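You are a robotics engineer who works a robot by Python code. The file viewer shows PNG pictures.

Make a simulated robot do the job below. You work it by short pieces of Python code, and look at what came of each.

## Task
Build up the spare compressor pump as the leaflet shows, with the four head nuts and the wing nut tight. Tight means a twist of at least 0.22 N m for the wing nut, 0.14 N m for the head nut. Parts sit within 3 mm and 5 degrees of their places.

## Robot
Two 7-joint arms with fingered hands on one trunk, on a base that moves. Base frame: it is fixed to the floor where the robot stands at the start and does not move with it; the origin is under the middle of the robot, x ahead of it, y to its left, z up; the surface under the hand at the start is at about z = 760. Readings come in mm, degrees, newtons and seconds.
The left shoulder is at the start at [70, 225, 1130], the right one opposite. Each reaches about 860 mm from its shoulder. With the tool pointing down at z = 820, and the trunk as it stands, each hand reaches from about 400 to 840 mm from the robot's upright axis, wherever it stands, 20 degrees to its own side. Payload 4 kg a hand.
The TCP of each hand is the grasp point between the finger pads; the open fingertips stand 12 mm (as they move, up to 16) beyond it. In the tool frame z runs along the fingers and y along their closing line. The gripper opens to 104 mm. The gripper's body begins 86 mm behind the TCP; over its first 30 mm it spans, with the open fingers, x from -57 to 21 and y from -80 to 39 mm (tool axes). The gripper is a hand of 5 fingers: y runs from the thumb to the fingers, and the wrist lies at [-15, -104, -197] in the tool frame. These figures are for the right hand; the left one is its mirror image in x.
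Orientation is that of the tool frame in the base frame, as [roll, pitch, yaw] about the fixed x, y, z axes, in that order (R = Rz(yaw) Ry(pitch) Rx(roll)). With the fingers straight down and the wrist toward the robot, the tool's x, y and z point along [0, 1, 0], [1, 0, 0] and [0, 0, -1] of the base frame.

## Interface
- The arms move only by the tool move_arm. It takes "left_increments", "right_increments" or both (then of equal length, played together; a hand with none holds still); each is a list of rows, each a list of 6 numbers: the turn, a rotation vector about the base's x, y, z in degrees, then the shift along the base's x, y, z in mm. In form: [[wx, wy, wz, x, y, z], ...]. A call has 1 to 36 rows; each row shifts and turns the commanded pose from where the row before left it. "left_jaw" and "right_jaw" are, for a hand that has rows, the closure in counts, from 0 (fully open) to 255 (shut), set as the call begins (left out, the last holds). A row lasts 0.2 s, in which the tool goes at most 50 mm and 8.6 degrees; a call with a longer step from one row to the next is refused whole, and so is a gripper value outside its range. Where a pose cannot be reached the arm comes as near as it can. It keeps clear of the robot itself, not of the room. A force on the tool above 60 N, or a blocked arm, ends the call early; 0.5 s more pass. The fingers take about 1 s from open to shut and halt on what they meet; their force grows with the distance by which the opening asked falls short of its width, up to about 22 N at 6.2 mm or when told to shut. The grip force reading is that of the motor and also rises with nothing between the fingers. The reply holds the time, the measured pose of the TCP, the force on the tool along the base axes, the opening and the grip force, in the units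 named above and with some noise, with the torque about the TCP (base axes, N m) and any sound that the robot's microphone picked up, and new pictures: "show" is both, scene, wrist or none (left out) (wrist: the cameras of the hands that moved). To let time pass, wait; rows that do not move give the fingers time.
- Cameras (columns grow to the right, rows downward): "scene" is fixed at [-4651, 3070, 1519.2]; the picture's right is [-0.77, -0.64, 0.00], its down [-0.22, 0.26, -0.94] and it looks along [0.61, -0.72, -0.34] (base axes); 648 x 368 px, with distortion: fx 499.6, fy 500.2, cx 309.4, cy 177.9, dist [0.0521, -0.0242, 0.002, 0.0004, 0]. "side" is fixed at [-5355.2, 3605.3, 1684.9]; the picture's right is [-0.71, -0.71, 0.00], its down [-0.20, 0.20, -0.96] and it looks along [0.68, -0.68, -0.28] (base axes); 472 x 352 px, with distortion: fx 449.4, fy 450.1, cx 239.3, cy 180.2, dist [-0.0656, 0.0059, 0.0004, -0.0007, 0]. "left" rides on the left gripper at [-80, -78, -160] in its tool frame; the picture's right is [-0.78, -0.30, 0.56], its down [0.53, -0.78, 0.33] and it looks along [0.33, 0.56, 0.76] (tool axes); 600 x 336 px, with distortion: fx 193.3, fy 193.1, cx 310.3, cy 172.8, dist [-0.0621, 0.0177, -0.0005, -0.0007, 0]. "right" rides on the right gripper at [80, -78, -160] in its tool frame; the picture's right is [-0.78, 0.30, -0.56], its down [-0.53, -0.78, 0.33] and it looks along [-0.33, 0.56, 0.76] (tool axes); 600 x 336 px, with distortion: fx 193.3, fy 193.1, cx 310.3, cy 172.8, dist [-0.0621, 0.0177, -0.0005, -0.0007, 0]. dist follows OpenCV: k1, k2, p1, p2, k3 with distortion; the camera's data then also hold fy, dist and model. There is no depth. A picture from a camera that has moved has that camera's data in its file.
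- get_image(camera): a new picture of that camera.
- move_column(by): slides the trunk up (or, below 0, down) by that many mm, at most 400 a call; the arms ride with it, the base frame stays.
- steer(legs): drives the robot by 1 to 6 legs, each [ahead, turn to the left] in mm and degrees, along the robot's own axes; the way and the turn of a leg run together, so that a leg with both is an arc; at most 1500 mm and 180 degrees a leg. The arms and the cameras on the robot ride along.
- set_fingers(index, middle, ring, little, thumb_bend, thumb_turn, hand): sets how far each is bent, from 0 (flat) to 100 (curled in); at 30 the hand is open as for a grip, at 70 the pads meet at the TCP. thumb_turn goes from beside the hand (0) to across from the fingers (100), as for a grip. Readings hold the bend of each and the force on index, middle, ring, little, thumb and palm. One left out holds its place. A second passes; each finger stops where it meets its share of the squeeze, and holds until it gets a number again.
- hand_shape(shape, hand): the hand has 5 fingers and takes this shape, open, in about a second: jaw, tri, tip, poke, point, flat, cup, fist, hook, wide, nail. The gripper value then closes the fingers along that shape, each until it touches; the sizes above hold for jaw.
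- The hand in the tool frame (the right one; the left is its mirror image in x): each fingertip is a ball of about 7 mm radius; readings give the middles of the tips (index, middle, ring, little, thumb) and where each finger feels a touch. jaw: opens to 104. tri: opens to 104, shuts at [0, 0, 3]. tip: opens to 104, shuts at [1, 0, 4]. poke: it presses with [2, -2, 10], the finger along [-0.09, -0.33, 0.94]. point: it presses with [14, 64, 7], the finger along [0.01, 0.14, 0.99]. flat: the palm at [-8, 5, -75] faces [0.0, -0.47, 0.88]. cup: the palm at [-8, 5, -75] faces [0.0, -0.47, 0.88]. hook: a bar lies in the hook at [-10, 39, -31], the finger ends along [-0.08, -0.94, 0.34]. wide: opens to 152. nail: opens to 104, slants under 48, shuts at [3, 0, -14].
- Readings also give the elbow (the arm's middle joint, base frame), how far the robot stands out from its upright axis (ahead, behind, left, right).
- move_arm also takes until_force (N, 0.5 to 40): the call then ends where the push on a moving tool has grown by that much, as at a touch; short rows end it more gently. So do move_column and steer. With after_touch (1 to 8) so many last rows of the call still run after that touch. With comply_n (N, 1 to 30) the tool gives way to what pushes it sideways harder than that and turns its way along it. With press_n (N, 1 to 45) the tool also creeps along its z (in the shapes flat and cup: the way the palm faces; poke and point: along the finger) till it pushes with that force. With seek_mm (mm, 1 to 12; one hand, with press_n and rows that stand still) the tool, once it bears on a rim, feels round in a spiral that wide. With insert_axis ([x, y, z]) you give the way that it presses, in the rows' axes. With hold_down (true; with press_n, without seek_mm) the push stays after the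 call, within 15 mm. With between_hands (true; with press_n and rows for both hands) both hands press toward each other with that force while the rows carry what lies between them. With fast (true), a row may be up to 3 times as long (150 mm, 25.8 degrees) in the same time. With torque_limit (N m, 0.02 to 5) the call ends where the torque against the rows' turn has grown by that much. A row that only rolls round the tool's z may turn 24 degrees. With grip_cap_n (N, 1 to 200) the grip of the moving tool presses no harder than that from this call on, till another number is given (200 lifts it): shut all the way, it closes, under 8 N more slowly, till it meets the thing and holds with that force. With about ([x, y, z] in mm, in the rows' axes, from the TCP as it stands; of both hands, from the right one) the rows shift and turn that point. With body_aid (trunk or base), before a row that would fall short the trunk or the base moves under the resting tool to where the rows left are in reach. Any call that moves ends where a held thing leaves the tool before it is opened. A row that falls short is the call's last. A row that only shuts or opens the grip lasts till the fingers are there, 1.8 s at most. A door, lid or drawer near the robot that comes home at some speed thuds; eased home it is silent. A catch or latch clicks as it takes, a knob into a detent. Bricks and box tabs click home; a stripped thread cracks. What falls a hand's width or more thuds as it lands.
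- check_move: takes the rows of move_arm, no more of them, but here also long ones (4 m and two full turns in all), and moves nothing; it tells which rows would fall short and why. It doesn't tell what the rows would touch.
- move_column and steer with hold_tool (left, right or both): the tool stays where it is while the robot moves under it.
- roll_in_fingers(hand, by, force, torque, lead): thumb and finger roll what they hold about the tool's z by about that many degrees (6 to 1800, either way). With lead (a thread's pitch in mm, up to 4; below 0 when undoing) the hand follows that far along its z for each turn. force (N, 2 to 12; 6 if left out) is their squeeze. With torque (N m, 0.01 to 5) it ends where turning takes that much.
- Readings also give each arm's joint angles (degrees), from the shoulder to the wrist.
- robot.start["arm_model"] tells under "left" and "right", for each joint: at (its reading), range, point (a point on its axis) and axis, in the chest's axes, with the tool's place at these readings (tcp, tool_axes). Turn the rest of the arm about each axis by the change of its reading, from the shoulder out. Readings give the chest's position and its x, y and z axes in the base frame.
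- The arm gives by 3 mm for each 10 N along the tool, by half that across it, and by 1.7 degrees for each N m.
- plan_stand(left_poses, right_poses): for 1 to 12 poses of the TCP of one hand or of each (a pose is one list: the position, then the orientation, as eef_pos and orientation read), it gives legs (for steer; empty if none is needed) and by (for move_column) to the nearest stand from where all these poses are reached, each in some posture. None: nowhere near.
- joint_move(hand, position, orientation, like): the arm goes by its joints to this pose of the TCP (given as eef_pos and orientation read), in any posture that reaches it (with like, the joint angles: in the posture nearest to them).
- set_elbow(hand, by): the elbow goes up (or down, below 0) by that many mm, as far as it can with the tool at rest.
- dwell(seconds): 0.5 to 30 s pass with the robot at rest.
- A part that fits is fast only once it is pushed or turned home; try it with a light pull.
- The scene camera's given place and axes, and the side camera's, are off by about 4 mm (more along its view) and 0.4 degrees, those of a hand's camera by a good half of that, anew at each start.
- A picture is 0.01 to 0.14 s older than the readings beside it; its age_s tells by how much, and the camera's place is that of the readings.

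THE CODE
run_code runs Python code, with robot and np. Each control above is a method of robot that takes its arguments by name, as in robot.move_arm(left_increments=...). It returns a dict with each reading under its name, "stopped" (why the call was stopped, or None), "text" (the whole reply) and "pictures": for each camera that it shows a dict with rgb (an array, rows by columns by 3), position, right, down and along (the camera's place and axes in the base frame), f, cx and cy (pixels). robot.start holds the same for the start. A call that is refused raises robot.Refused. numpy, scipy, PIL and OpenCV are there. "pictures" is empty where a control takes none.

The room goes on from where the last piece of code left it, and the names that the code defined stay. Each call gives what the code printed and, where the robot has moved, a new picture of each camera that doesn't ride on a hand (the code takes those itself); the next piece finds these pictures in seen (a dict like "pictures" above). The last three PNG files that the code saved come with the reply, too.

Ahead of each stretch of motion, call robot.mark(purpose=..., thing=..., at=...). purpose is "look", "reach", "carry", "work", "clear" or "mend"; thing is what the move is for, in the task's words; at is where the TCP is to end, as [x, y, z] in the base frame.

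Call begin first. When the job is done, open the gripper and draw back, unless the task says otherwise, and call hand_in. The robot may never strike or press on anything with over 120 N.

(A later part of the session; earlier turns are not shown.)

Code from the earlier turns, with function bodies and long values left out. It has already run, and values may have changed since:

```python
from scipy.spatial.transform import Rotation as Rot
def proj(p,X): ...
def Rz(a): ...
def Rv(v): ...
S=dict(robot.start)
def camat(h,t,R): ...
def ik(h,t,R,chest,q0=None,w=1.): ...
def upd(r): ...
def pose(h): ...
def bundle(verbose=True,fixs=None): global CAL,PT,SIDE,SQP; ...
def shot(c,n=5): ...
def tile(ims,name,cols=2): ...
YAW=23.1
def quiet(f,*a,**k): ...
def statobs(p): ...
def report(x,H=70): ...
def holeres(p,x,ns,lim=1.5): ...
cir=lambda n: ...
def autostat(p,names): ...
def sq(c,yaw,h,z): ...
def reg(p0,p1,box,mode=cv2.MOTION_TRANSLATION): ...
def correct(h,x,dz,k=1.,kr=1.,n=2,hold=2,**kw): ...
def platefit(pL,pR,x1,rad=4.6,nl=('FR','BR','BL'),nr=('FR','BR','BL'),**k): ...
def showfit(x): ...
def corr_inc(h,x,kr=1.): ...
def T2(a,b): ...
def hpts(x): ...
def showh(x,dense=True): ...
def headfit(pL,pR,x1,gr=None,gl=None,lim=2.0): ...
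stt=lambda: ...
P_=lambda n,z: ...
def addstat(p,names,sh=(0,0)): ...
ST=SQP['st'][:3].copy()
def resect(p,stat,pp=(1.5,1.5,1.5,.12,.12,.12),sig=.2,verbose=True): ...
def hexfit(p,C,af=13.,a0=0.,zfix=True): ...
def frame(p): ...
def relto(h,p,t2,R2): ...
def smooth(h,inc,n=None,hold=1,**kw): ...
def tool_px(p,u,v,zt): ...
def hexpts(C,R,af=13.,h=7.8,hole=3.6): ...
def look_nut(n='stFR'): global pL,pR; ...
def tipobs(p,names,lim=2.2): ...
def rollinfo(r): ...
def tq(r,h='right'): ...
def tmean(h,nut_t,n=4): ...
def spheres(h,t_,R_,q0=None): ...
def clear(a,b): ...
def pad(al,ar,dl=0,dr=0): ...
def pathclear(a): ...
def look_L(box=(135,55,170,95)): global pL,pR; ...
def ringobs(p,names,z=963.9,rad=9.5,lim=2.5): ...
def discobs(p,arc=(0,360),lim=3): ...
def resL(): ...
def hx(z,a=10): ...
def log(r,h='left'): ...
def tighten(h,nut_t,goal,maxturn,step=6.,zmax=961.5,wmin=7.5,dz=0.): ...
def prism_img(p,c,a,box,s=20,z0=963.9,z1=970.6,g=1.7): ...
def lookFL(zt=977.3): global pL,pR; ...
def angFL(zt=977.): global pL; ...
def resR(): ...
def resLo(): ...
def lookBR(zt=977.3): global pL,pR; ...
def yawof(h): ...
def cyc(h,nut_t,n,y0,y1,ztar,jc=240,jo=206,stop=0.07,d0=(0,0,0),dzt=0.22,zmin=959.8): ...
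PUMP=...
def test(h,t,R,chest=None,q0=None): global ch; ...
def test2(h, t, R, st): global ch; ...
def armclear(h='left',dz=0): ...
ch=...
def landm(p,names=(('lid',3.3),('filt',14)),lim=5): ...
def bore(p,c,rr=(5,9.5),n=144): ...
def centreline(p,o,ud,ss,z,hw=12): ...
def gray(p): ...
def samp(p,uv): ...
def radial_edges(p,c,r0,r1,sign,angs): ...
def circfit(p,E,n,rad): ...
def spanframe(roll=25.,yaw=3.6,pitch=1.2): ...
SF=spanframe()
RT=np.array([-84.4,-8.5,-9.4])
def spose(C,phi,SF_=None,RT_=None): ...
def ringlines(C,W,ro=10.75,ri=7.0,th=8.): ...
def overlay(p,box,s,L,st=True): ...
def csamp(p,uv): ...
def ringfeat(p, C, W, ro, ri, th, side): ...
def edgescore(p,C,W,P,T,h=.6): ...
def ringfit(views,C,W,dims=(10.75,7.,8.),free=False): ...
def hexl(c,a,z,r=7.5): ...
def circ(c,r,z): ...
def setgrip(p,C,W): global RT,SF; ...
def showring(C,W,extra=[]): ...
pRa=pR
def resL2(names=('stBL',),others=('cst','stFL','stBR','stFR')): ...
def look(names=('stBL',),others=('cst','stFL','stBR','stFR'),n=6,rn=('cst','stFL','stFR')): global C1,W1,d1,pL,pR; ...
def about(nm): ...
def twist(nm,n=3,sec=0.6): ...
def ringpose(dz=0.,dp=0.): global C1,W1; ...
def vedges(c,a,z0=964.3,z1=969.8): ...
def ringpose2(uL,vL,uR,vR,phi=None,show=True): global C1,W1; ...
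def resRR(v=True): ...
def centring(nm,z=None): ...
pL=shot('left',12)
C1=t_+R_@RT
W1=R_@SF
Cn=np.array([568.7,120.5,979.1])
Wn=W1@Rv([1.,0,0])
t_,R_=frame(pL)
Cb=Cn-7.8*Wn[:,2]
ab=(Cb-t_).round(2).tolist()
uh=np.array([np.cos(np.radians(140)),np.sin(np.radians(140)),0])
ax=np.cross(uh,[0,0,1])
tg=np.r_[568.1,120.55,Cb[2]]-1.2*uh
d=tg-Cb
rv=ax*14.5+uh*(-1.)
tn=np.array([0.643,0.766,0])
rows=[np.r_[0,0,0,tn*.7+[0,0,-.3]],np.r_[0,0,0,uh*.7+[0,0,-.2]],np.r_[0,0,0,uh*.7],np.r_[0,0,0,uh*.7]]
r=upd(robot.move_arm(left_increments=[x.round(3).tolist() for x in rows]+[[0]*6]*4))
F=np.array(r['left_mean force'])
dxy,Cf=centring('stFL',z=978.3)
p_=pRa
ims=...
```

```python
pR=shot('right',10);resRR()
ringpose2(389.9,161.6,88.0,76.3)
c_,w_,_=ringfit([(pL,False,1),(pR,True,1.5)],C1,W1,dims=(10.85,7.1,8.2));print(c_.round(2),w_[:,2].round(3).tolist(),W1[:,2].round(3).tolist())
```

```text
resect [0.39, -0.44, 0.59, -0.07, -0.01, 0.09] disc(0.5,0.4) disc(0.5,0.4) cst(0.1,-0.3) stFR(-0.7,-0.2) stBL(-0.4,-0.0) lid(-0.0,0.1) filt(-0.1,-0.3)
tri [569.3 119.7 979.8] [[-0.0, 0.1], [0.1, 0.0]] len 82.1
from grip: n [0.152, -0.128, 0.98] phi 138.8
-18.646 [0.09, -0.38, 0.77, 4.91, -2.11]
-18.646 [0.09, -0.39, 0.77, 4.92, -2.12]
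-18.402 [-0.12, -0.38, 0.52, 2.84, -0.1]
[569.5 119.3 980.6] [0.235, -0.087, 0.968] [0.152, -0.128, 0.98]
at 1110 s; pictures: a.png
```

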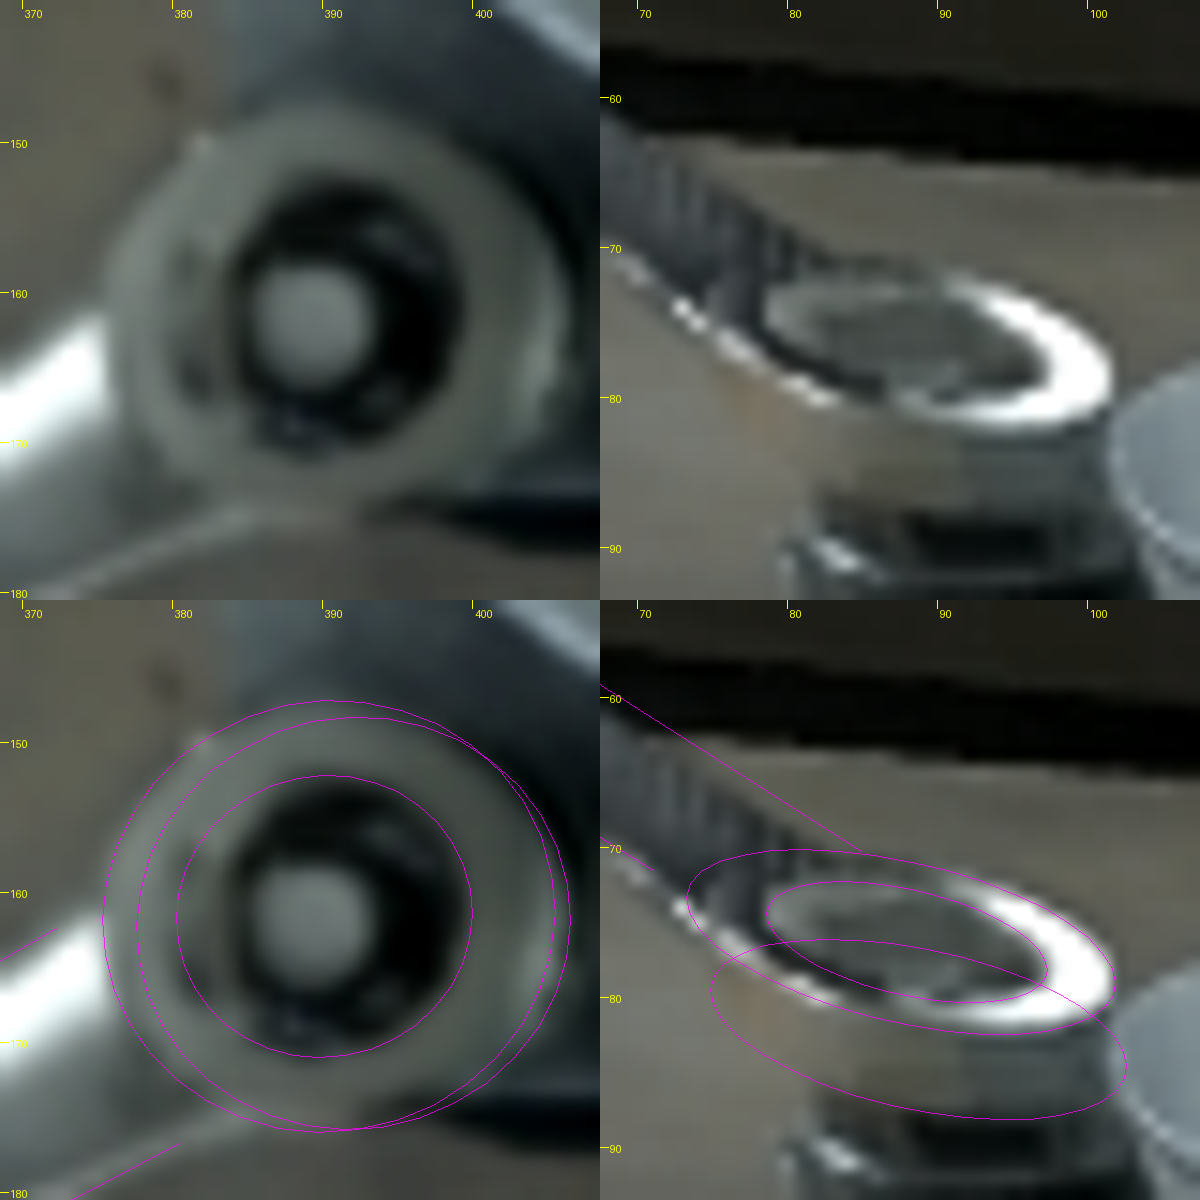

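```python
TH=8.4;DIM=(10.85,7.1,8.2)
setgrip(pL,C1,W1@Rv([1.,0,0]))
def ringgoal(nm,phi,tilt,off,zb,cxy=None):
    uh=np.array([np.cos(np.radians(phi)),np.sin(np.radians(phi)),0]);W=Rz(phi)@Rv([0,-tilt,0])
    c=np.r_[PT[nm][:2] if cxy is None else cxy,zb]-off*uh;return c,W
def ringmove(cb,W,w,wd,extra=(),hold=2,run=True):
    t_,R_=frame(pL);Wc=R_@SF;Cb=t_+R_@RT-TH*Wc[:,2]
    rv=Rot.from_matrix(W@Wc.T).as_rotvec(degrees=True);d=cb-Cb;print('rv',rv.round(1),'d',d.round(2).tolist())
    rows=[np.r_[rv*k,d*j].round(3).tolist() for k,j in zip(w,wd)]+[list(map(float,x)) for x in extra]+[[0]*6]*hold
    if run: r=upd(robot.move_arm(left_increments=rows,about=(Cb-t_).round(2).tolist()));log(r);return r
cb,Wg=ringgoal('stFL',111,15.5,0.8,973.2,cxy=[568.1,120.6])
robot.mark(purpose="work",thing="ring spanner onto front-left head nut",at=[537,197,986])
r=ringmove(cb,Wg,[.05,.2,.25,.25,.2,.05],[.8,.2,0,0,0,0],extra=[[0,0,0,0,0,-1.2]],hold=2)
def lookF(z=None):
    global dxy,Cf
    look(('stFL',),('cst','stBL','stFR'),rn=('cst','stFR'),n=10);resRR(False);dxy,Cf=centring('stFL',z=z)
    uh=W1[:2,0]/np.linalg.norm(W1[:2,0]);print('radial %.2f tang %.2f'%(dxy@uh,dxy@[uh[1],-uh[0]]));showring(Cf,W1,[circ(PT['stFL'],3.5,977.3)])
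lookF()
```

```text
RT [-83.8, -12.1, -21.5] n [0.13, -0.297, -0.946] u [0.989, 0.1, 0.105]
rv [  4.    1.4 -28.1] d [0.38, -0.8, 1.64]
t1111.8 [537.3, 196.8, 991.0] yaw25.2 F [0.41, -0.07, -0.5] T [-0.01, -0.04, 0.0] w 4.7 g 9.9 ff 11.8 10.3 tips [-3.0, 8.6, -14.3] [-2.7, -13.5, -14.3] touch [-1.9, 4.3, -10.9] [-2.2, -9.4, -7.1] 
resect [0.29, 0.5, -1.04, -0.25, 0.16, -0.23] disc(-0.8,-0.2) disc(-0.8,-0.2) stFL(0.8,0.5) stFL(0.8,0.5) cst(-0.0,-0.1) stBL(0.5,0.3) stFR(-0.1,-0.2)
pred [569.5, 116.53, 980.63] n [0.094, -0.244, 0.965] phi 111.4
ring fit [-0.57, 0.12, -0.12, 0.18] bottom [568.19, 118.55, 973.1] stud [568.6, 121.0, 977.35] r3.5 move by [0.41, 2.45]
radial 2.13 tang 1.28
at 1112 s; pictures: scene, side, a.png
```

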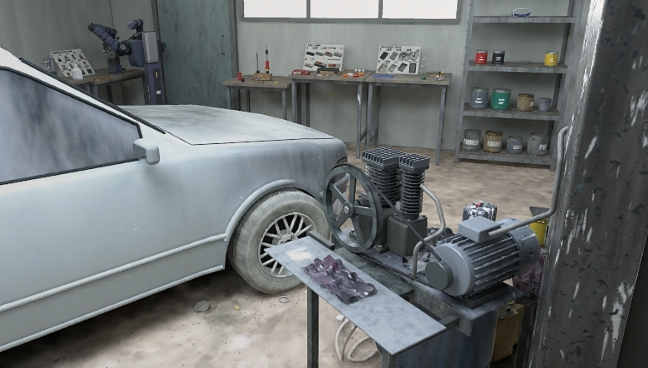

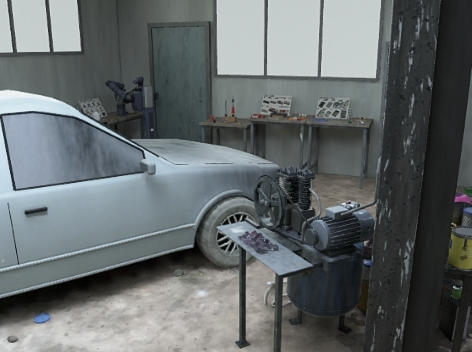

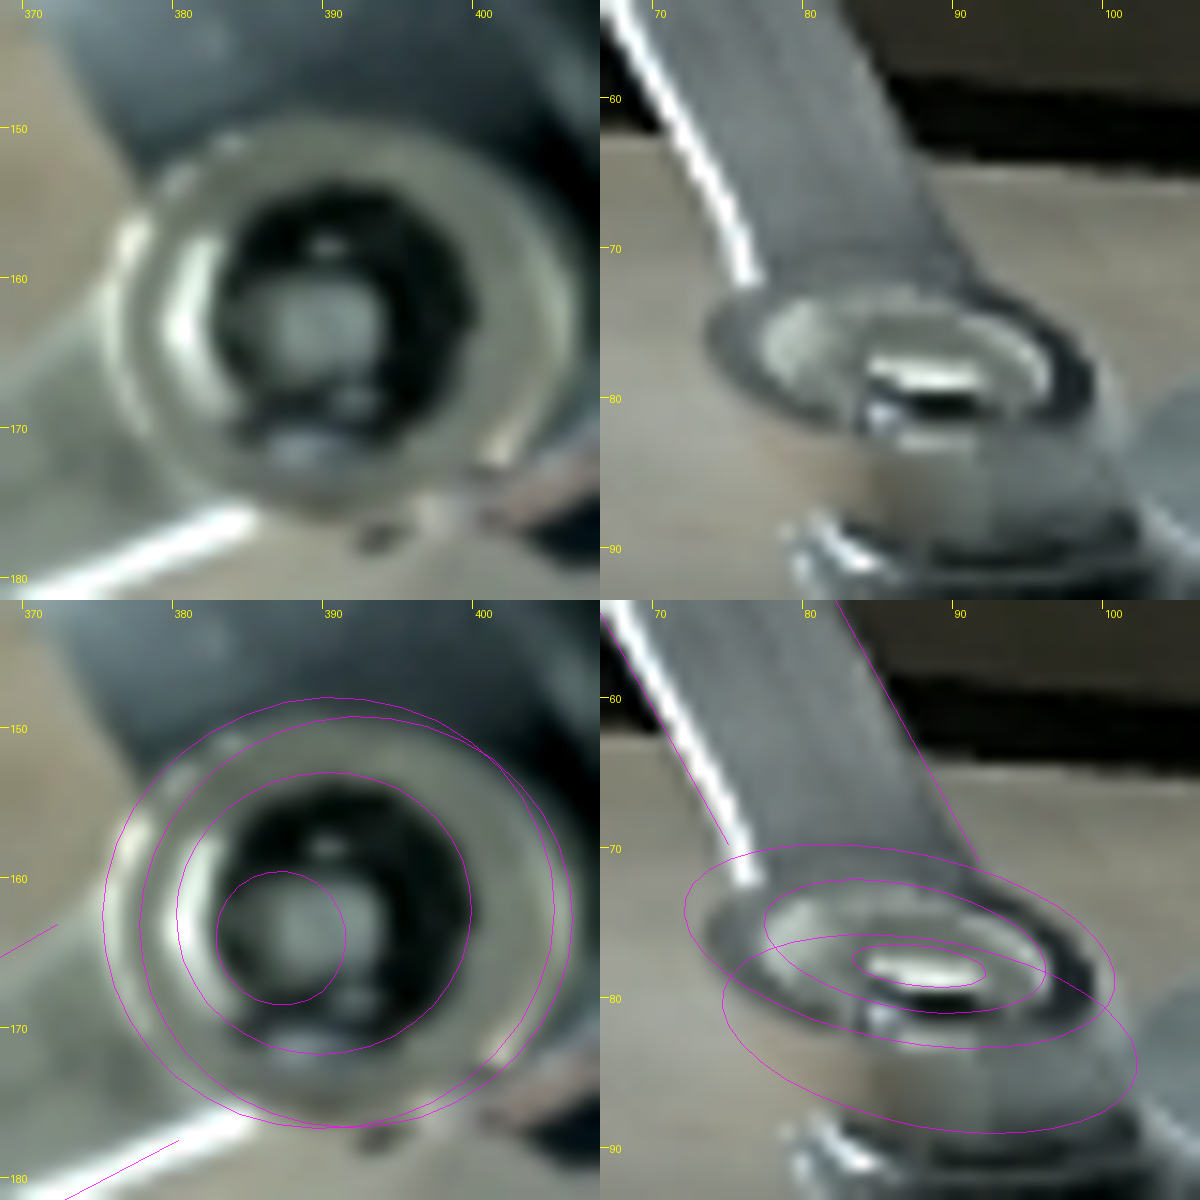

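```python
uh=np.array([np.cos(np.radians(111)),np.sin(np.radians(111)),0]);tn=np.array([uh[1],-uh[0],0])
rows=[np.r_[0,0,0,uh*.3+tn*.2+[0,0,-.9]],np.r_[0,0,0,uh*.2+[0,0,-.9]],np.r_[0,0,0,uh*.3+[0,0,-.5]],np.r_[0,0,0,uh*.6+[0,0,-.2]],np.r_[0,0,0,uh*.6],np.r_[0,0,0,uh*.6]]
r=upd(robot.move_arm(left_increments=[x.round(3).tolist() for x in rows]+[[0]*6]*4));log(r)
F=np.array(r['left_mean force']);print('radial',F@uh,'tang',F@tn)
lookF()
```

```text
t1113.9 [535.9, 200.9, 988.4] yaw25.2 F [-0.19, -0.09, -0.42] T [-0.03, -0.03, -0.02] w 4.7 g 9.8 ff 13.2 11.3 tips [-3.0, 8.6, -14.3] [-2.7, -13.5, -14.3] touch [-1.5, 2.9, -10.8] [-2.1, -9.8, -7.1] 
radial -0.015932327971141098 tang -0.20963339649354537
resect [-0.9, -0.46, -0.35, -0.15, -0.01, -0.08] disc(-0.4,0.1) disc(-0.4,0.1) stFL(-0.2,0.0) stFL(-0.2,0.0) cst(0.3,-0.0) stBL(0.7,0.6) stFR(0.2,-0.5)
pred [568.56, 119.92, 978.41] n [0.094, -0.245, 0.965] phi 111.3
ring fit [-0.71, 0.59, -0.25, 0.49] bottom [567.12, 122.42, 970.88] stud [567.9, 120.41, 977.35] r2.9 move by [0.77, -2.01]
radial -2.15 tang -0.01
at 1114 s; pictures: scene, side, a.png
```

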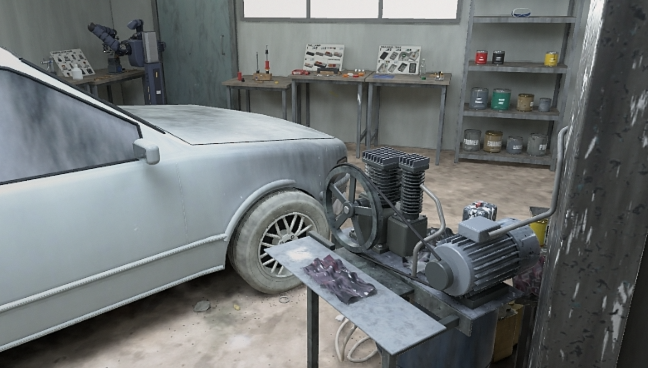

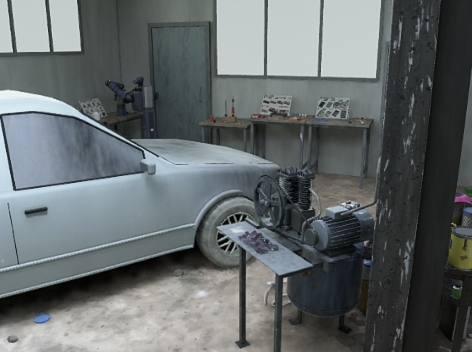

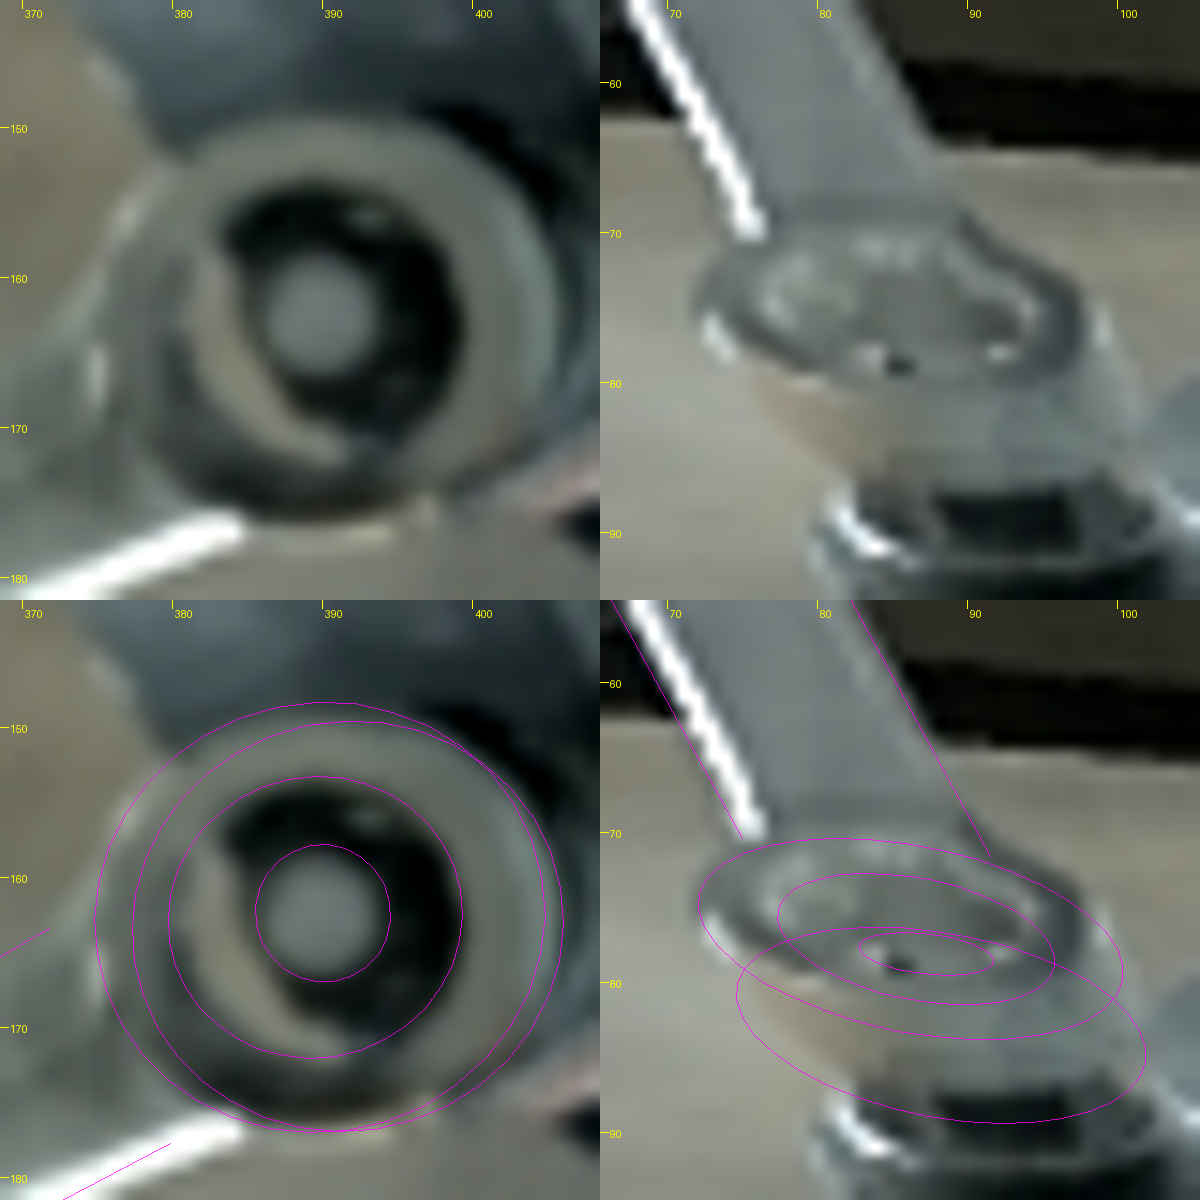

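```python
pR=shot('right',10);resRR()
ringpose2(389.6,163.0,85.0,74.7)
print(S['right_joint angles'],pR['position'],PUMP[0].round(),PUMP[1])
```

```text
resect [0.45, -0.3, 0.21, -0.06, -0.02, 0.06] disc(-0.0,0.5) disc(-0.0,0.5) cst(0.8,-0.7) stFR(-0.2,-0.2) stBL(-0.1,0.0) lid(-0.0,0.1) filt(-0.0,-0.4)
tri [567.3 118.8 981.6] [[0.3, 0.4], [0.4, -0.0]] len 81.9
from grip: n [0.08, -0.208, 0.975] phi 110.4
[86.8, 43.2, -69.1, 81.2, 116.1, -59.4, -15.9] [ 665.2 -193.8 1132.6] [[ 611.  103.  800.]
 [ 611.  103.  860.]
 [ 611.  103.  920.]
 [ 611.  103.  965.]
 [ 611.  103. 1020.]] [70 68 66 52 10]
at 1114 s; pictures: a.png
```

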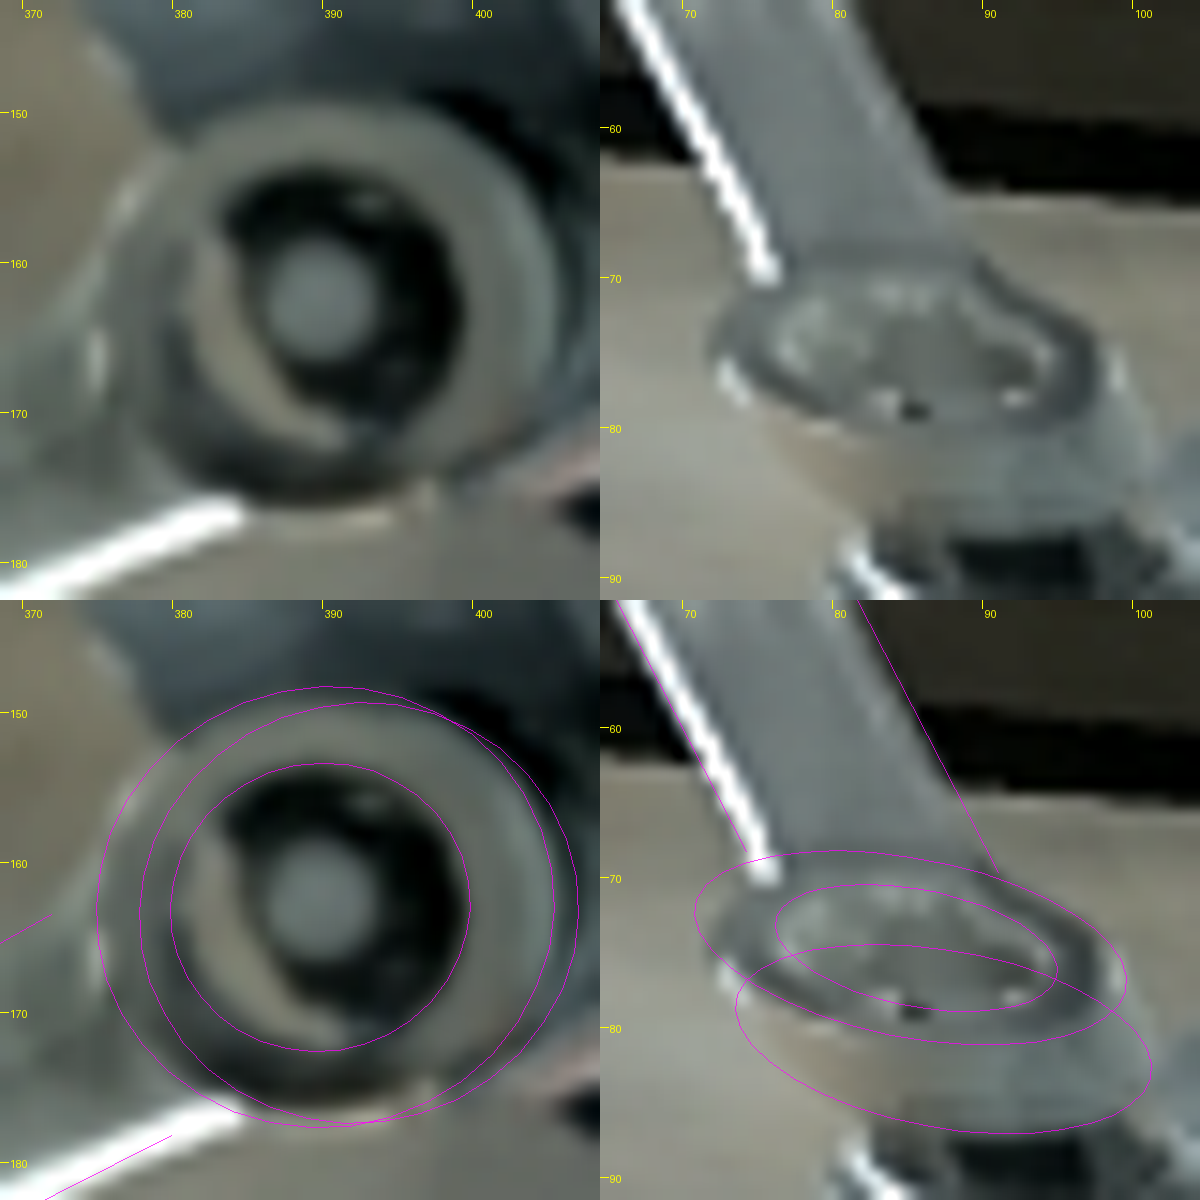

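```python
pRb,pLb=pR,pL
r=upd(robot.dwell(seconds=1.0));log(r);print(r['left_finger forces'],r['left_touch'],r['left_fingertips'])
pR=shot('right',8);pL=shot('left',8);resRR(False);resL2(('stFL',),('cst','stBL','stFR'))
tile([overlay(pRb,(66,55,106,95),14,[]),overlay(pR,(66,55,106,95),14,[]),overlay(pR,(25,0,125,100),5,[]).resize((560,560)),overlay(pL,(280,170,350,240),8,[])],'a.png')
```

```text
t1114.9 [535.9, 200.8, 988.4] yaw25.2 F [0.09, -0.01, -0.36] T [-0.02, 0.04, 0.02] w 4.7 g 10.5 ff 13.2 11.4 tips [-3.0, 8.6, -14.3] [-2.7, -13.5, -14.3] touch [-1.8, 2.9, -11.9] [-2.3, -8.8, -6.7] 
[13.2, 0.1, 0.0, 0.1, 11.4, 0.1] [[-1.8, 2.9, -11.9], None, None, None, [-2.3, -8.8, -6.7]] [[-3.0, 8.6, -14.3], [8.6, -2.7, -59.0], [24.8, -4.4, -64.9], [37.1, -6.6, -70.5], [-2.7, -13.5, -14.3]]
resect [-0.9, -0.56, -0.15, -0.17, -0.01, -0.08] disc(-0.4,0.0) disc(-0.4,0.0) stFL(-0.1,0.1) stFL(-0.1,0.1) cst(0.3,-0.0) stBL(0.7,0.5) stFR(0.1,-0.5)
at 1115 s; pictures: scene, side, a.png
```

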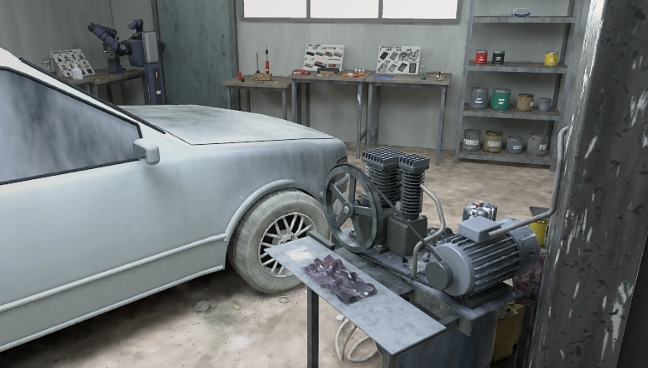

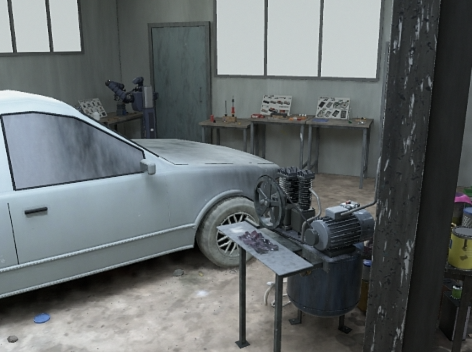

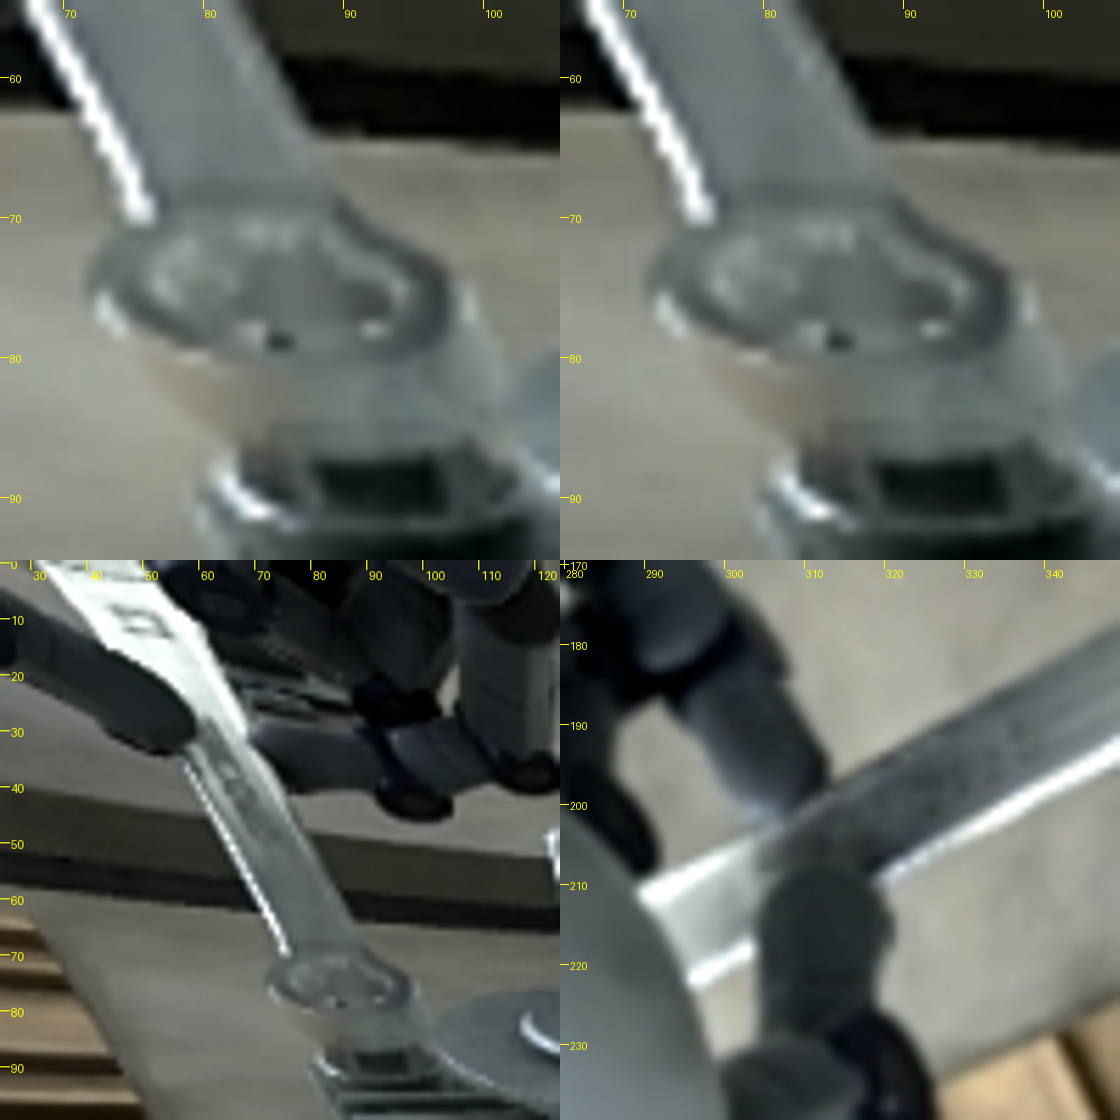

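```python
TH=8.7;DIM=(10.6,7.1,8.2)
setgrip(pL,np.array([567.2,119.1,981.2]),W1)
FD=np.array([-0.09,-0.33,0.94]);FD/=np.linalg.norm(FD);FB=np.array([2,-2,10.])-7*FD   # ball centre
def Rpoke(az,el,rol):
    f=-np.array([np.cos(np.radians(el))*np.cos(np.radians(az)),np.cos(np.radians(el))*np.sin(np.radians(az)),np.sin(np.radians(el))])
    yb=np.array([0,0,1.])-f*f[2];yb/=np.linalg.norm(yb);yb=Rv(f*rol)@yb
    yt=np.array([0,1.,0])-FD*FD[1];yt/=np.linalg.norm(yt)
    return np.stack([np.cross(yb,f),yb,f],1)@np.stack([np.cross(yt,FD),yt,FD],1).T
def pokesph(t_,R_,q0=None):
    q,e,m,elb=ik('right',t_,R_,ch,S['right_joint angles'] if q0 is None else q0);T=lambda v:t_+R_@np.array(v,float)
    w=T([-15,-104,-197]);out=[(w+(elb-w)*k,48) for k in np.linspace(0,1,7)]
    out+=[(T([-15,-70,-150]),45),(T([-15,-25,-100]),48),(T([-25,10,-65]),40),(T([5,22,-40]),18),(T([4,8,-20]),12),(T([0,-30,-60]),28),(T([80,-78,-160]),28),(T([50,-95,-180]),28)]
    return np.array([o[0] for o in out]),np.array([o[1] for o in out]),m if e<1 else -e,q
HEADP=np.array([np.r_[np.array(ST[:2])+(Rz(YAW)@[a,b,0])[:2],z] for a in np.linspace(-45,45,7) for b in np.linspace(-45,45,7) for z in (967,930,890,850)]+[np.r_[ST[:2],z] for z in (990,1005,1028)]+[PT[k] for k in ('stFL','stFR','stBL','stBR')]+[np.r_[np.array(ST[:2])+28*np.array([np.cos(a),np.sin(a)]),983] for a in np.arange(0,6.3,.5)]+[np.r_[np.array(ST[:2])+(Rz(YAW)@[-75,0,0])[:2],945]])
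def searchpoke(nm,phi,azs,top=12):
    tl,Rl=spose(np.r_[PT[nm][:2],978],phi);sl=spheres('left',tl,Rl);uh=np.array([np.cos(np.radians(phi)),np.sin(np.radians(phi)),0]);B=np.r_[PT[nm][:2],976+7]+19*uh
    print('left margin',round(sl[2]),tl.round());out=[]
    for az in azs:
        for el in (35,45,55,65):
            for rol in (-60,-30,0,30,60):
                R=Rpoke(az,el,rol);t=B-R@FB;s=pokesph(t,R)
                dl=clear(s,sl);dp=clear(s,(HEADP,np.zeros(len(HEADP))));ang=np.degrees(Rot.from_matrix(R@pose('right')[1].T).magnitude())
                cam=camat('right',t,R);uv=proj(cam,np.r_[PT[nm][:2],975])
                out.append((min(dl,dp*1.6,s[2]*2.5),az,el,rol,round(dl),round(dp),round(s[2]),round(ang),cam['position'].round().tolist()))
    out.sort(reverse=True)
    for o in out[:top]: print(o)
searchpoke('stFL',141,range(-150,-59,15))
print();searchpoke('stBR',5,range(-165,-59,15))
```

```text
RT [-82.8, -14.4, -23.8] n [0.17, -0.293, -0.941] u [0.982, 0.128, 0.138]
left margin 16 [501. 175. 965.]
(np.float64(20.370891705039895), -105, 65, 30, 22, 15, 8, 26, [404.0, 38.0, 1070.0])
(np.float64(18.851049918269496), -120, 45, 0, 19, 14, 11, 47, [405.0, 3.0, 985.0])
(np.float64(18.00013476521255), -120, 55, 0, 18, 16, 10, 38, [407.0, 6.0, 1018.0])
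(np.float64(17.452656429051174), -105, 55, 30, 25, 11, 7, 35, [400.0, 26.0, 1046.0])
(np.float64(16.559025522916528), -120, 65, 0, 17, 13, 11, 29, [411.0, 14.0, 1049.0])
(np.float64(16.479072594538977), -90, 65, 60, 16, 15, 8, 32, [409.0, 67.0, 1100.0])
(np.float64(15.09935276453227), -90, 55, 60, 21, 10, 6, 38, [409.0, 48.0, 1087.0])
(np.float64(14.74559088832914), -120, 35, 30, 23, 9, 9, 59, [371.0, 58.0, 993.0])
(np.float64(13.582825834281707), -120, 45, 30, 20, 16, 5, 51, [373.0, 61.0, 1020.0])
(np.float64(13.503432779567788), -135, 65, 0, 14, 24, 6, 32, [385.0, 54.0, 1049.0])
(np.float64(13.117525752692178), -120, 45, -30, 16, 8, 24, 60, [463.0, -43.0, 975.0])
(np.float64(12.653799037228211), -135, 35, 30, 13, 17, 11, 68, [358.0, 107.0, 993.0])

left margin 36 [741.  94. 965.]
(np.float64(16.472682344435526), -150, 45, -30, 16, 13, 24, 53, [508.0, -19.0, 975.0])
(np.float64(14.703014063722463), -105, 55, 60, 15, 11, 18, 50, [512.0, 43.0, 1087.0])
(np.float64(13.87750408375307), -165, 35, -60, 20, 9, 25, 68, [522.0, -37.0, 961.0])
(np.float64(13.616295367932594), -165, 55, -30, 14, 11, 19, 45, [488.0, 28.0, 1009.0])
(np.float64(13.385588835558202), -150, 35, -30, 24, 8, 25, 62, [512.0, -17.0, 941.0])
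(np.float64(13.282649669880925), -150, 35, -60, 13, 10, 35, 72, [560.0, -71.0, 961.0])
(np.float64(12.896132210054901), -150, 65, 0, 13, 10, 18, 40, [491.0, 56.0, 1049.0])
(np.float64(12.30130956016599), -120, 55, 30, 12, 8, 18, 43, [498.0, 24.0, 1046.0])
(np.float64(10.94762391653721), -135, 35, -30, 11, 12, 35, 64, [545.0, -55.0, 941.0])
(np.float64(10.221465625681276), -105, 65, 60, 10, 14, 20, 46, [517.0, 62.0, 1100.0])
(np.float64(9.733452531182039), -135, 55, 0, 10, 12, 21, 40, [499.0, 3.0, 1018.0])
(np.float64(9.51692701015437), -120, 65, 60, 18, 6, 22, 60, [516.0, 103.0, 1100.0])
at 1115 s; pictures: none, as the robot has not moved
```

```python
cb,Wg=ringgoal('stFL',141,0,0,972.3,cxy=[568.0,120.55])
robot.mark(purpose="mend",thing="ring spanner onto front-left head nut",at=[501,175,968])
r=ringmove(cb,Wg,[.05,.15,.2,.22,.2,.13,.05],[-.3,0.1,.3,.3,.3,.2,.1],hold=3)
lookF()
```

```text
rv [-10.5  -7.7  30.5] d [1.5, -0.36, -0.42]
t1117.0 [500.3, 175.3, 968.0] yaw55.1 F [-0.01, -0.09, -0.58] T [0.01, -0.02, -0.01] w 4.7 g 10.1 ff 13.1 11.2 tips [-3.0, 8.6, -14.3] [-2.7, -13.5, -14.3] touch [-1.2, 2.8, -11.0] [-2.6, -9.9, -6.8] 
resect [-0.86, -0.47, -0.19, -0.3, -0.05, -0.2] disc(-0.5,0.1) disc(-0.5,0.1) stFL(0.0,0.1) stFL(0.0,0.1) cst(0.2,-0.2) stBL(0.0,0.5) stFR(0.2,-0.5)
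pred [567.75, 120.47, 980.56] n [0.007, -0.005, 1.0] phi 140.8
ring fit [0.04, 0.75, -0.18, 0.51] bottom [567.74, 121.26, 972.76] stud [568.01, 120.5, 977.35] r3.1 move by [0.28, -0.76]
radial -0.69 tang -0.41
at 1117 s; pictures: scene, side, a.png
```

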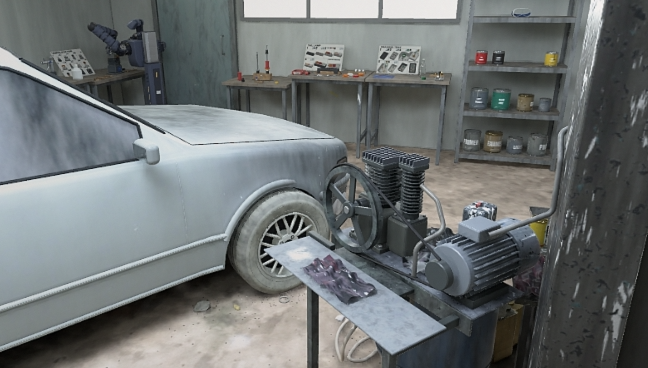

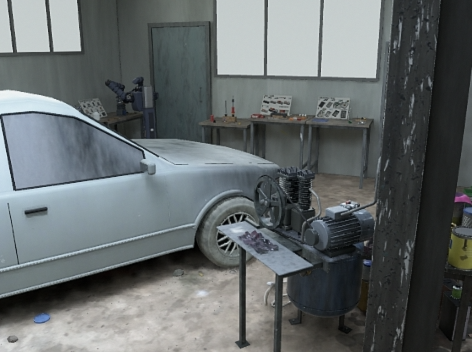

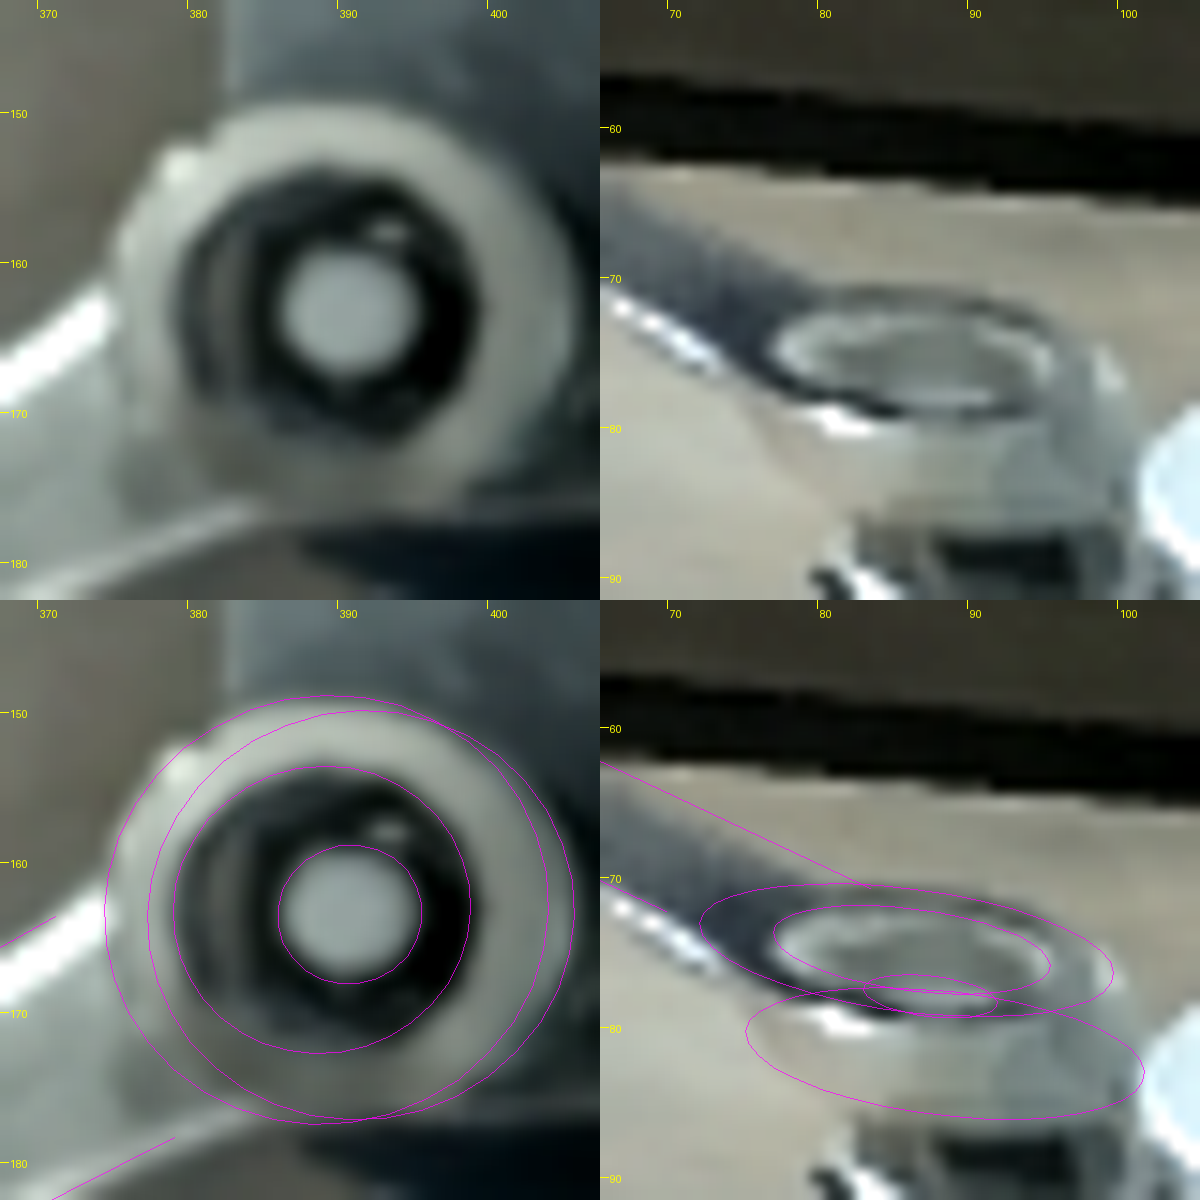

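```python
robot.mark(purpose="work",thing="ring spanner onto front-left head nut",at=[500,175,963])
r=upd(robot.move_arm(left_increments=[[0,0,0,.2,-.65,-.4],[0,0,0,0,0,-.6]]+[[0]*6]*2));log(r)
lookF()
```

```text
t1117.9 [500.3, 174.6, 967.3] yaw55.1 F [0.39, -0.15, -0.8] T [-0.01, 0.05, 0.03] w 4.3 g 9.7 ff 10.4 9.9 tips [-3.8, 8.4, -13.6] [-2.2, -12.5, -14.2] touch [-3.2, 3.4, -10.7] [-1.7, -9.3, -6.7] 
resect [-0.2, -0.94, -0.62, -0.18, -0.2, 0.04] disc(-0.2,-0.3) disc(-0.2,-0.3) stFL(0.3,0.3) stFL(0.3,0.3) cst(0.4,-1.0) stBL(0.0,0.3) stFR(-0.6,0.5)
pred [567.98, 120.8, 978.49] n [0.007, -0.007, 1.0] phi 140.5
ring fit [-1.11, 1.81, -0.48, 1.06] bottom [566.81, 122.66, 970.69] stud [568.08, 120.7, 977.35] r3.1 move by [1.27, -1.97]
radial -2.23 tang -0.71
at 1118 s; pictures: scene, side, a.png
```

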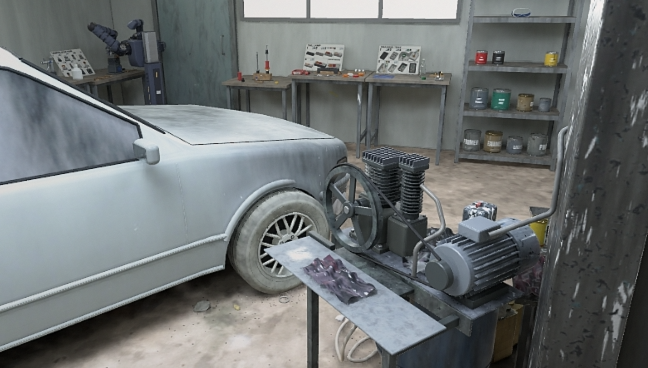

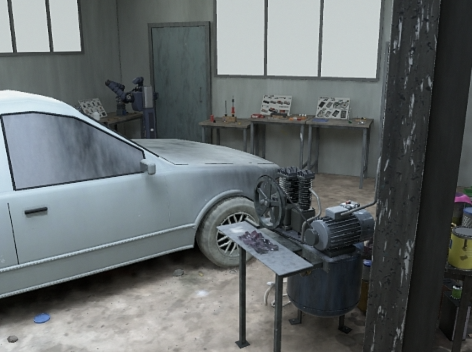

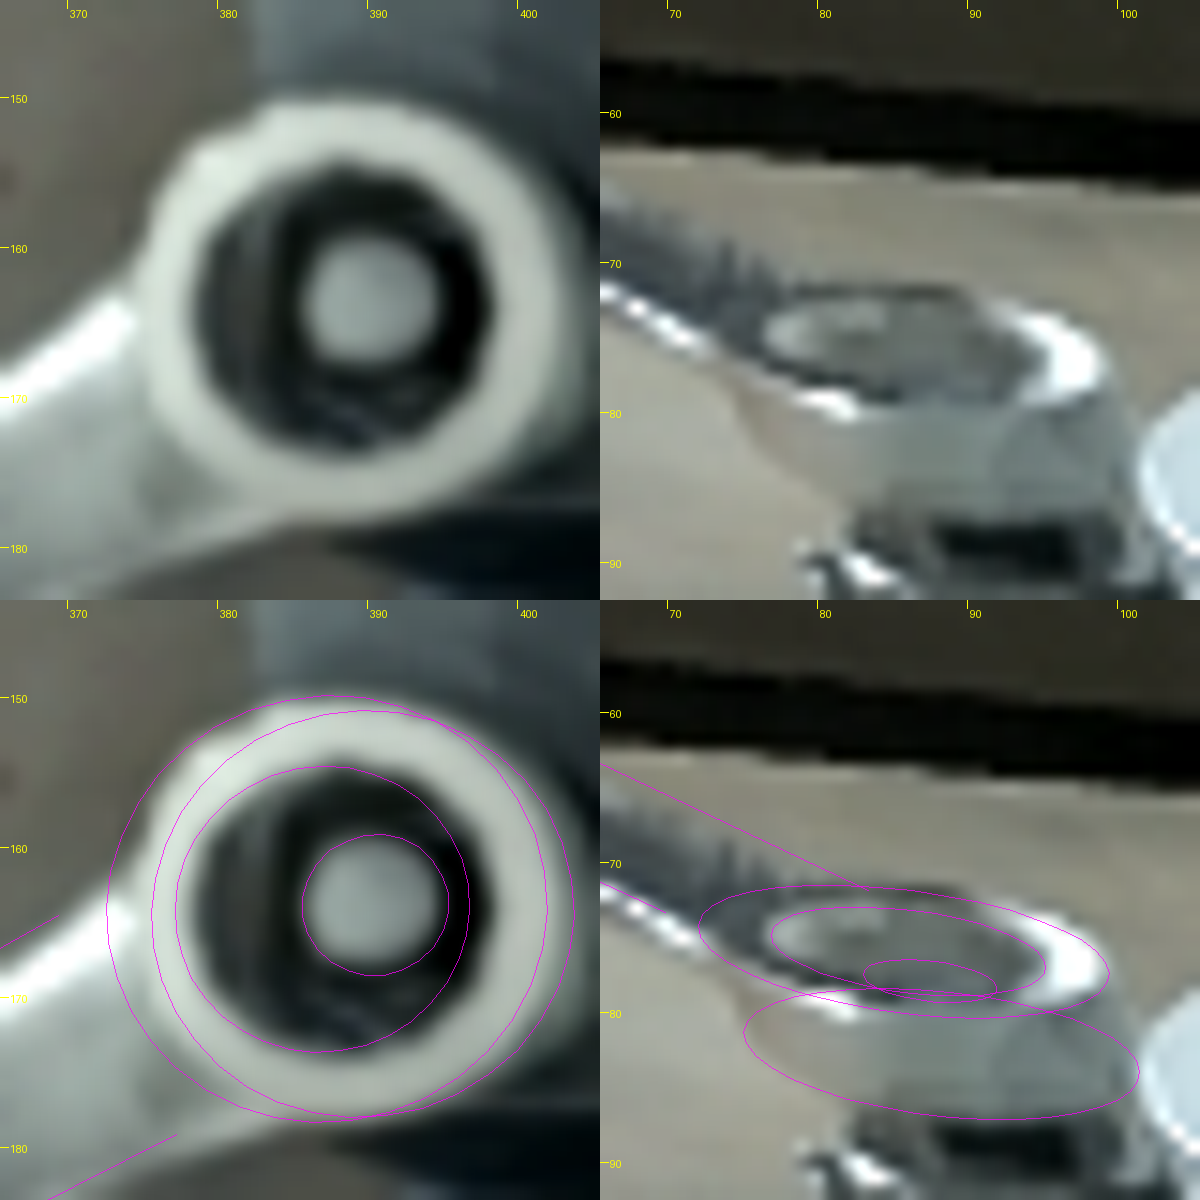

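```python
tl,Rl=pose('left');sl=spheres('left',tl,Rl);uh=np.array([np.cos(np.radians(141)),np.sin(np.radians(141)),0]);tn=np.array([uh[1],-uh[0],0])
B=np.r_[PT['stFL'][:2],977.2+7]+18*uh;out=[]
for az in range(-130,-99,5):
    for el in (40,45,50,55,60):
        for rol in (-20,-10,0,10,20):
            R=Rpoke(az,el,rol);t=B-R@FB;s=pokesph(t,R);dl=clear(s,sl);dp=clear(s,(HEADP,np.zeros(len(HEADP))))
            out.append((round(min(dl,dp*1.4,s[2]*2),1),az,el,rol,round(dl),round(dp),round(s[2]),np.round(s[3]).tolist()))
out.sort(reverse=True)
for o in out[:8]: print(o)
az,el,rol=out[0][1:4];Rp=Rpoke(az,el,rol);tp=B-Rp@FB;s=pokesph(tp,Rp)
D=np.linalg.norm(s[0][:,None]-sl[0][None],axis=2)-s[1][:,None]-sl[1][None];print(np.unravel_index(D.argmin(),D.shape),s[0].round(),sl[0].round())
cam=camat('right',tp,Rp);print(proj(cam,np.array([PT['stFL'],PT['cst'],PT['disc'],PT['stFR'],PT['stBL']])).round())
```

```text
(np.float64(20.7), -115, 55, 0, 21, 15, 13, [57.0, 29.0, -63.0, 131.0, 27.0, -32.0, 44.0])
(np.float64(20.0), -120, 45, 0, 20, 15, 11, [92.0, 31.0, -107.0, 133.0, 140.0, 45.0, -56.0])
(np.float64(19.5), -120, 50, 0, 19, 16, 10, [49.0, 26.0, -61.0, 134.0, 13.0, -35.0, 47.0])
(np.float64(19.1), -120, 55, 0, 19, 17, 10, [54.0, 26.0, -62.0, 134.0, 19.0, -40.0, 47.0])
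(np.float64(19.0), -120, 60, 0, 19, 16, 10, [64.0, 28.0, -67.0, 134.0, 23.0, -43.0, 54.0])
(np.float64(18.9), -120, 45, -10, 19, 15, 15, [46.0, 28.0, -58.0, 129.0, 31.0, -21.0, 24.0])
(np.float64(18.5), -115, 50, 0, 22, 13, 13, [49.0, 27.0, -59.0, 131.0, 25.0, -28.0, 38.0])
(np.float64(18.4), -115, 60, 10, 22, 17, 9, [64.0, 27.0, -68.0, 135.0, 18.0, -47.0, 63.0])
(np.int64(10), np.int64(11)) [[ 494.  -84. 1015.]
 [ 492. -132.  994.]
 [ 490. -179.  973.]
 [ 489. -227.  952.]
 [ 487. -274.  931.]
 [ 485. -321.  910.]
 [ 484. -369.  889.]
 [ 514.  -30. 1015.]
 [ 538.   32. 1023.]
 [ 565.   74. 1030.]
 [ 546.  111. 1027.]
 [ 549.  118. 1004.]
 [ 533.   66.  996.]
 [ 421.   -9. 1020.]
 [ 439.  -44. 1016.]] [[ 495.  127. 1185.]
 [ 481.  176. 1195.]
 [ 466.  224. 1205.]
 [ 451.  273. 1214.]
 [ 436.  322. 1224.]
 [ 421.  370. 1233.]
 [ 407.  419. 1243.]
 [ 498.  148. 1131.]
 [ 506.  177. 1071.]
 [ 514.  206. 1027.]
 [ 521.  199.  984.]
 [ 495.  152. 1015.]
 [ 574.   89. 1127.]
 [ 547.   95. 1155.]]
[[317. 222.]
 [376. 200.]
 [355. 235.]
 [376. 266.]
 [335. 222.]]
at 1118 s; pictures: none, as the robot has not moved
```

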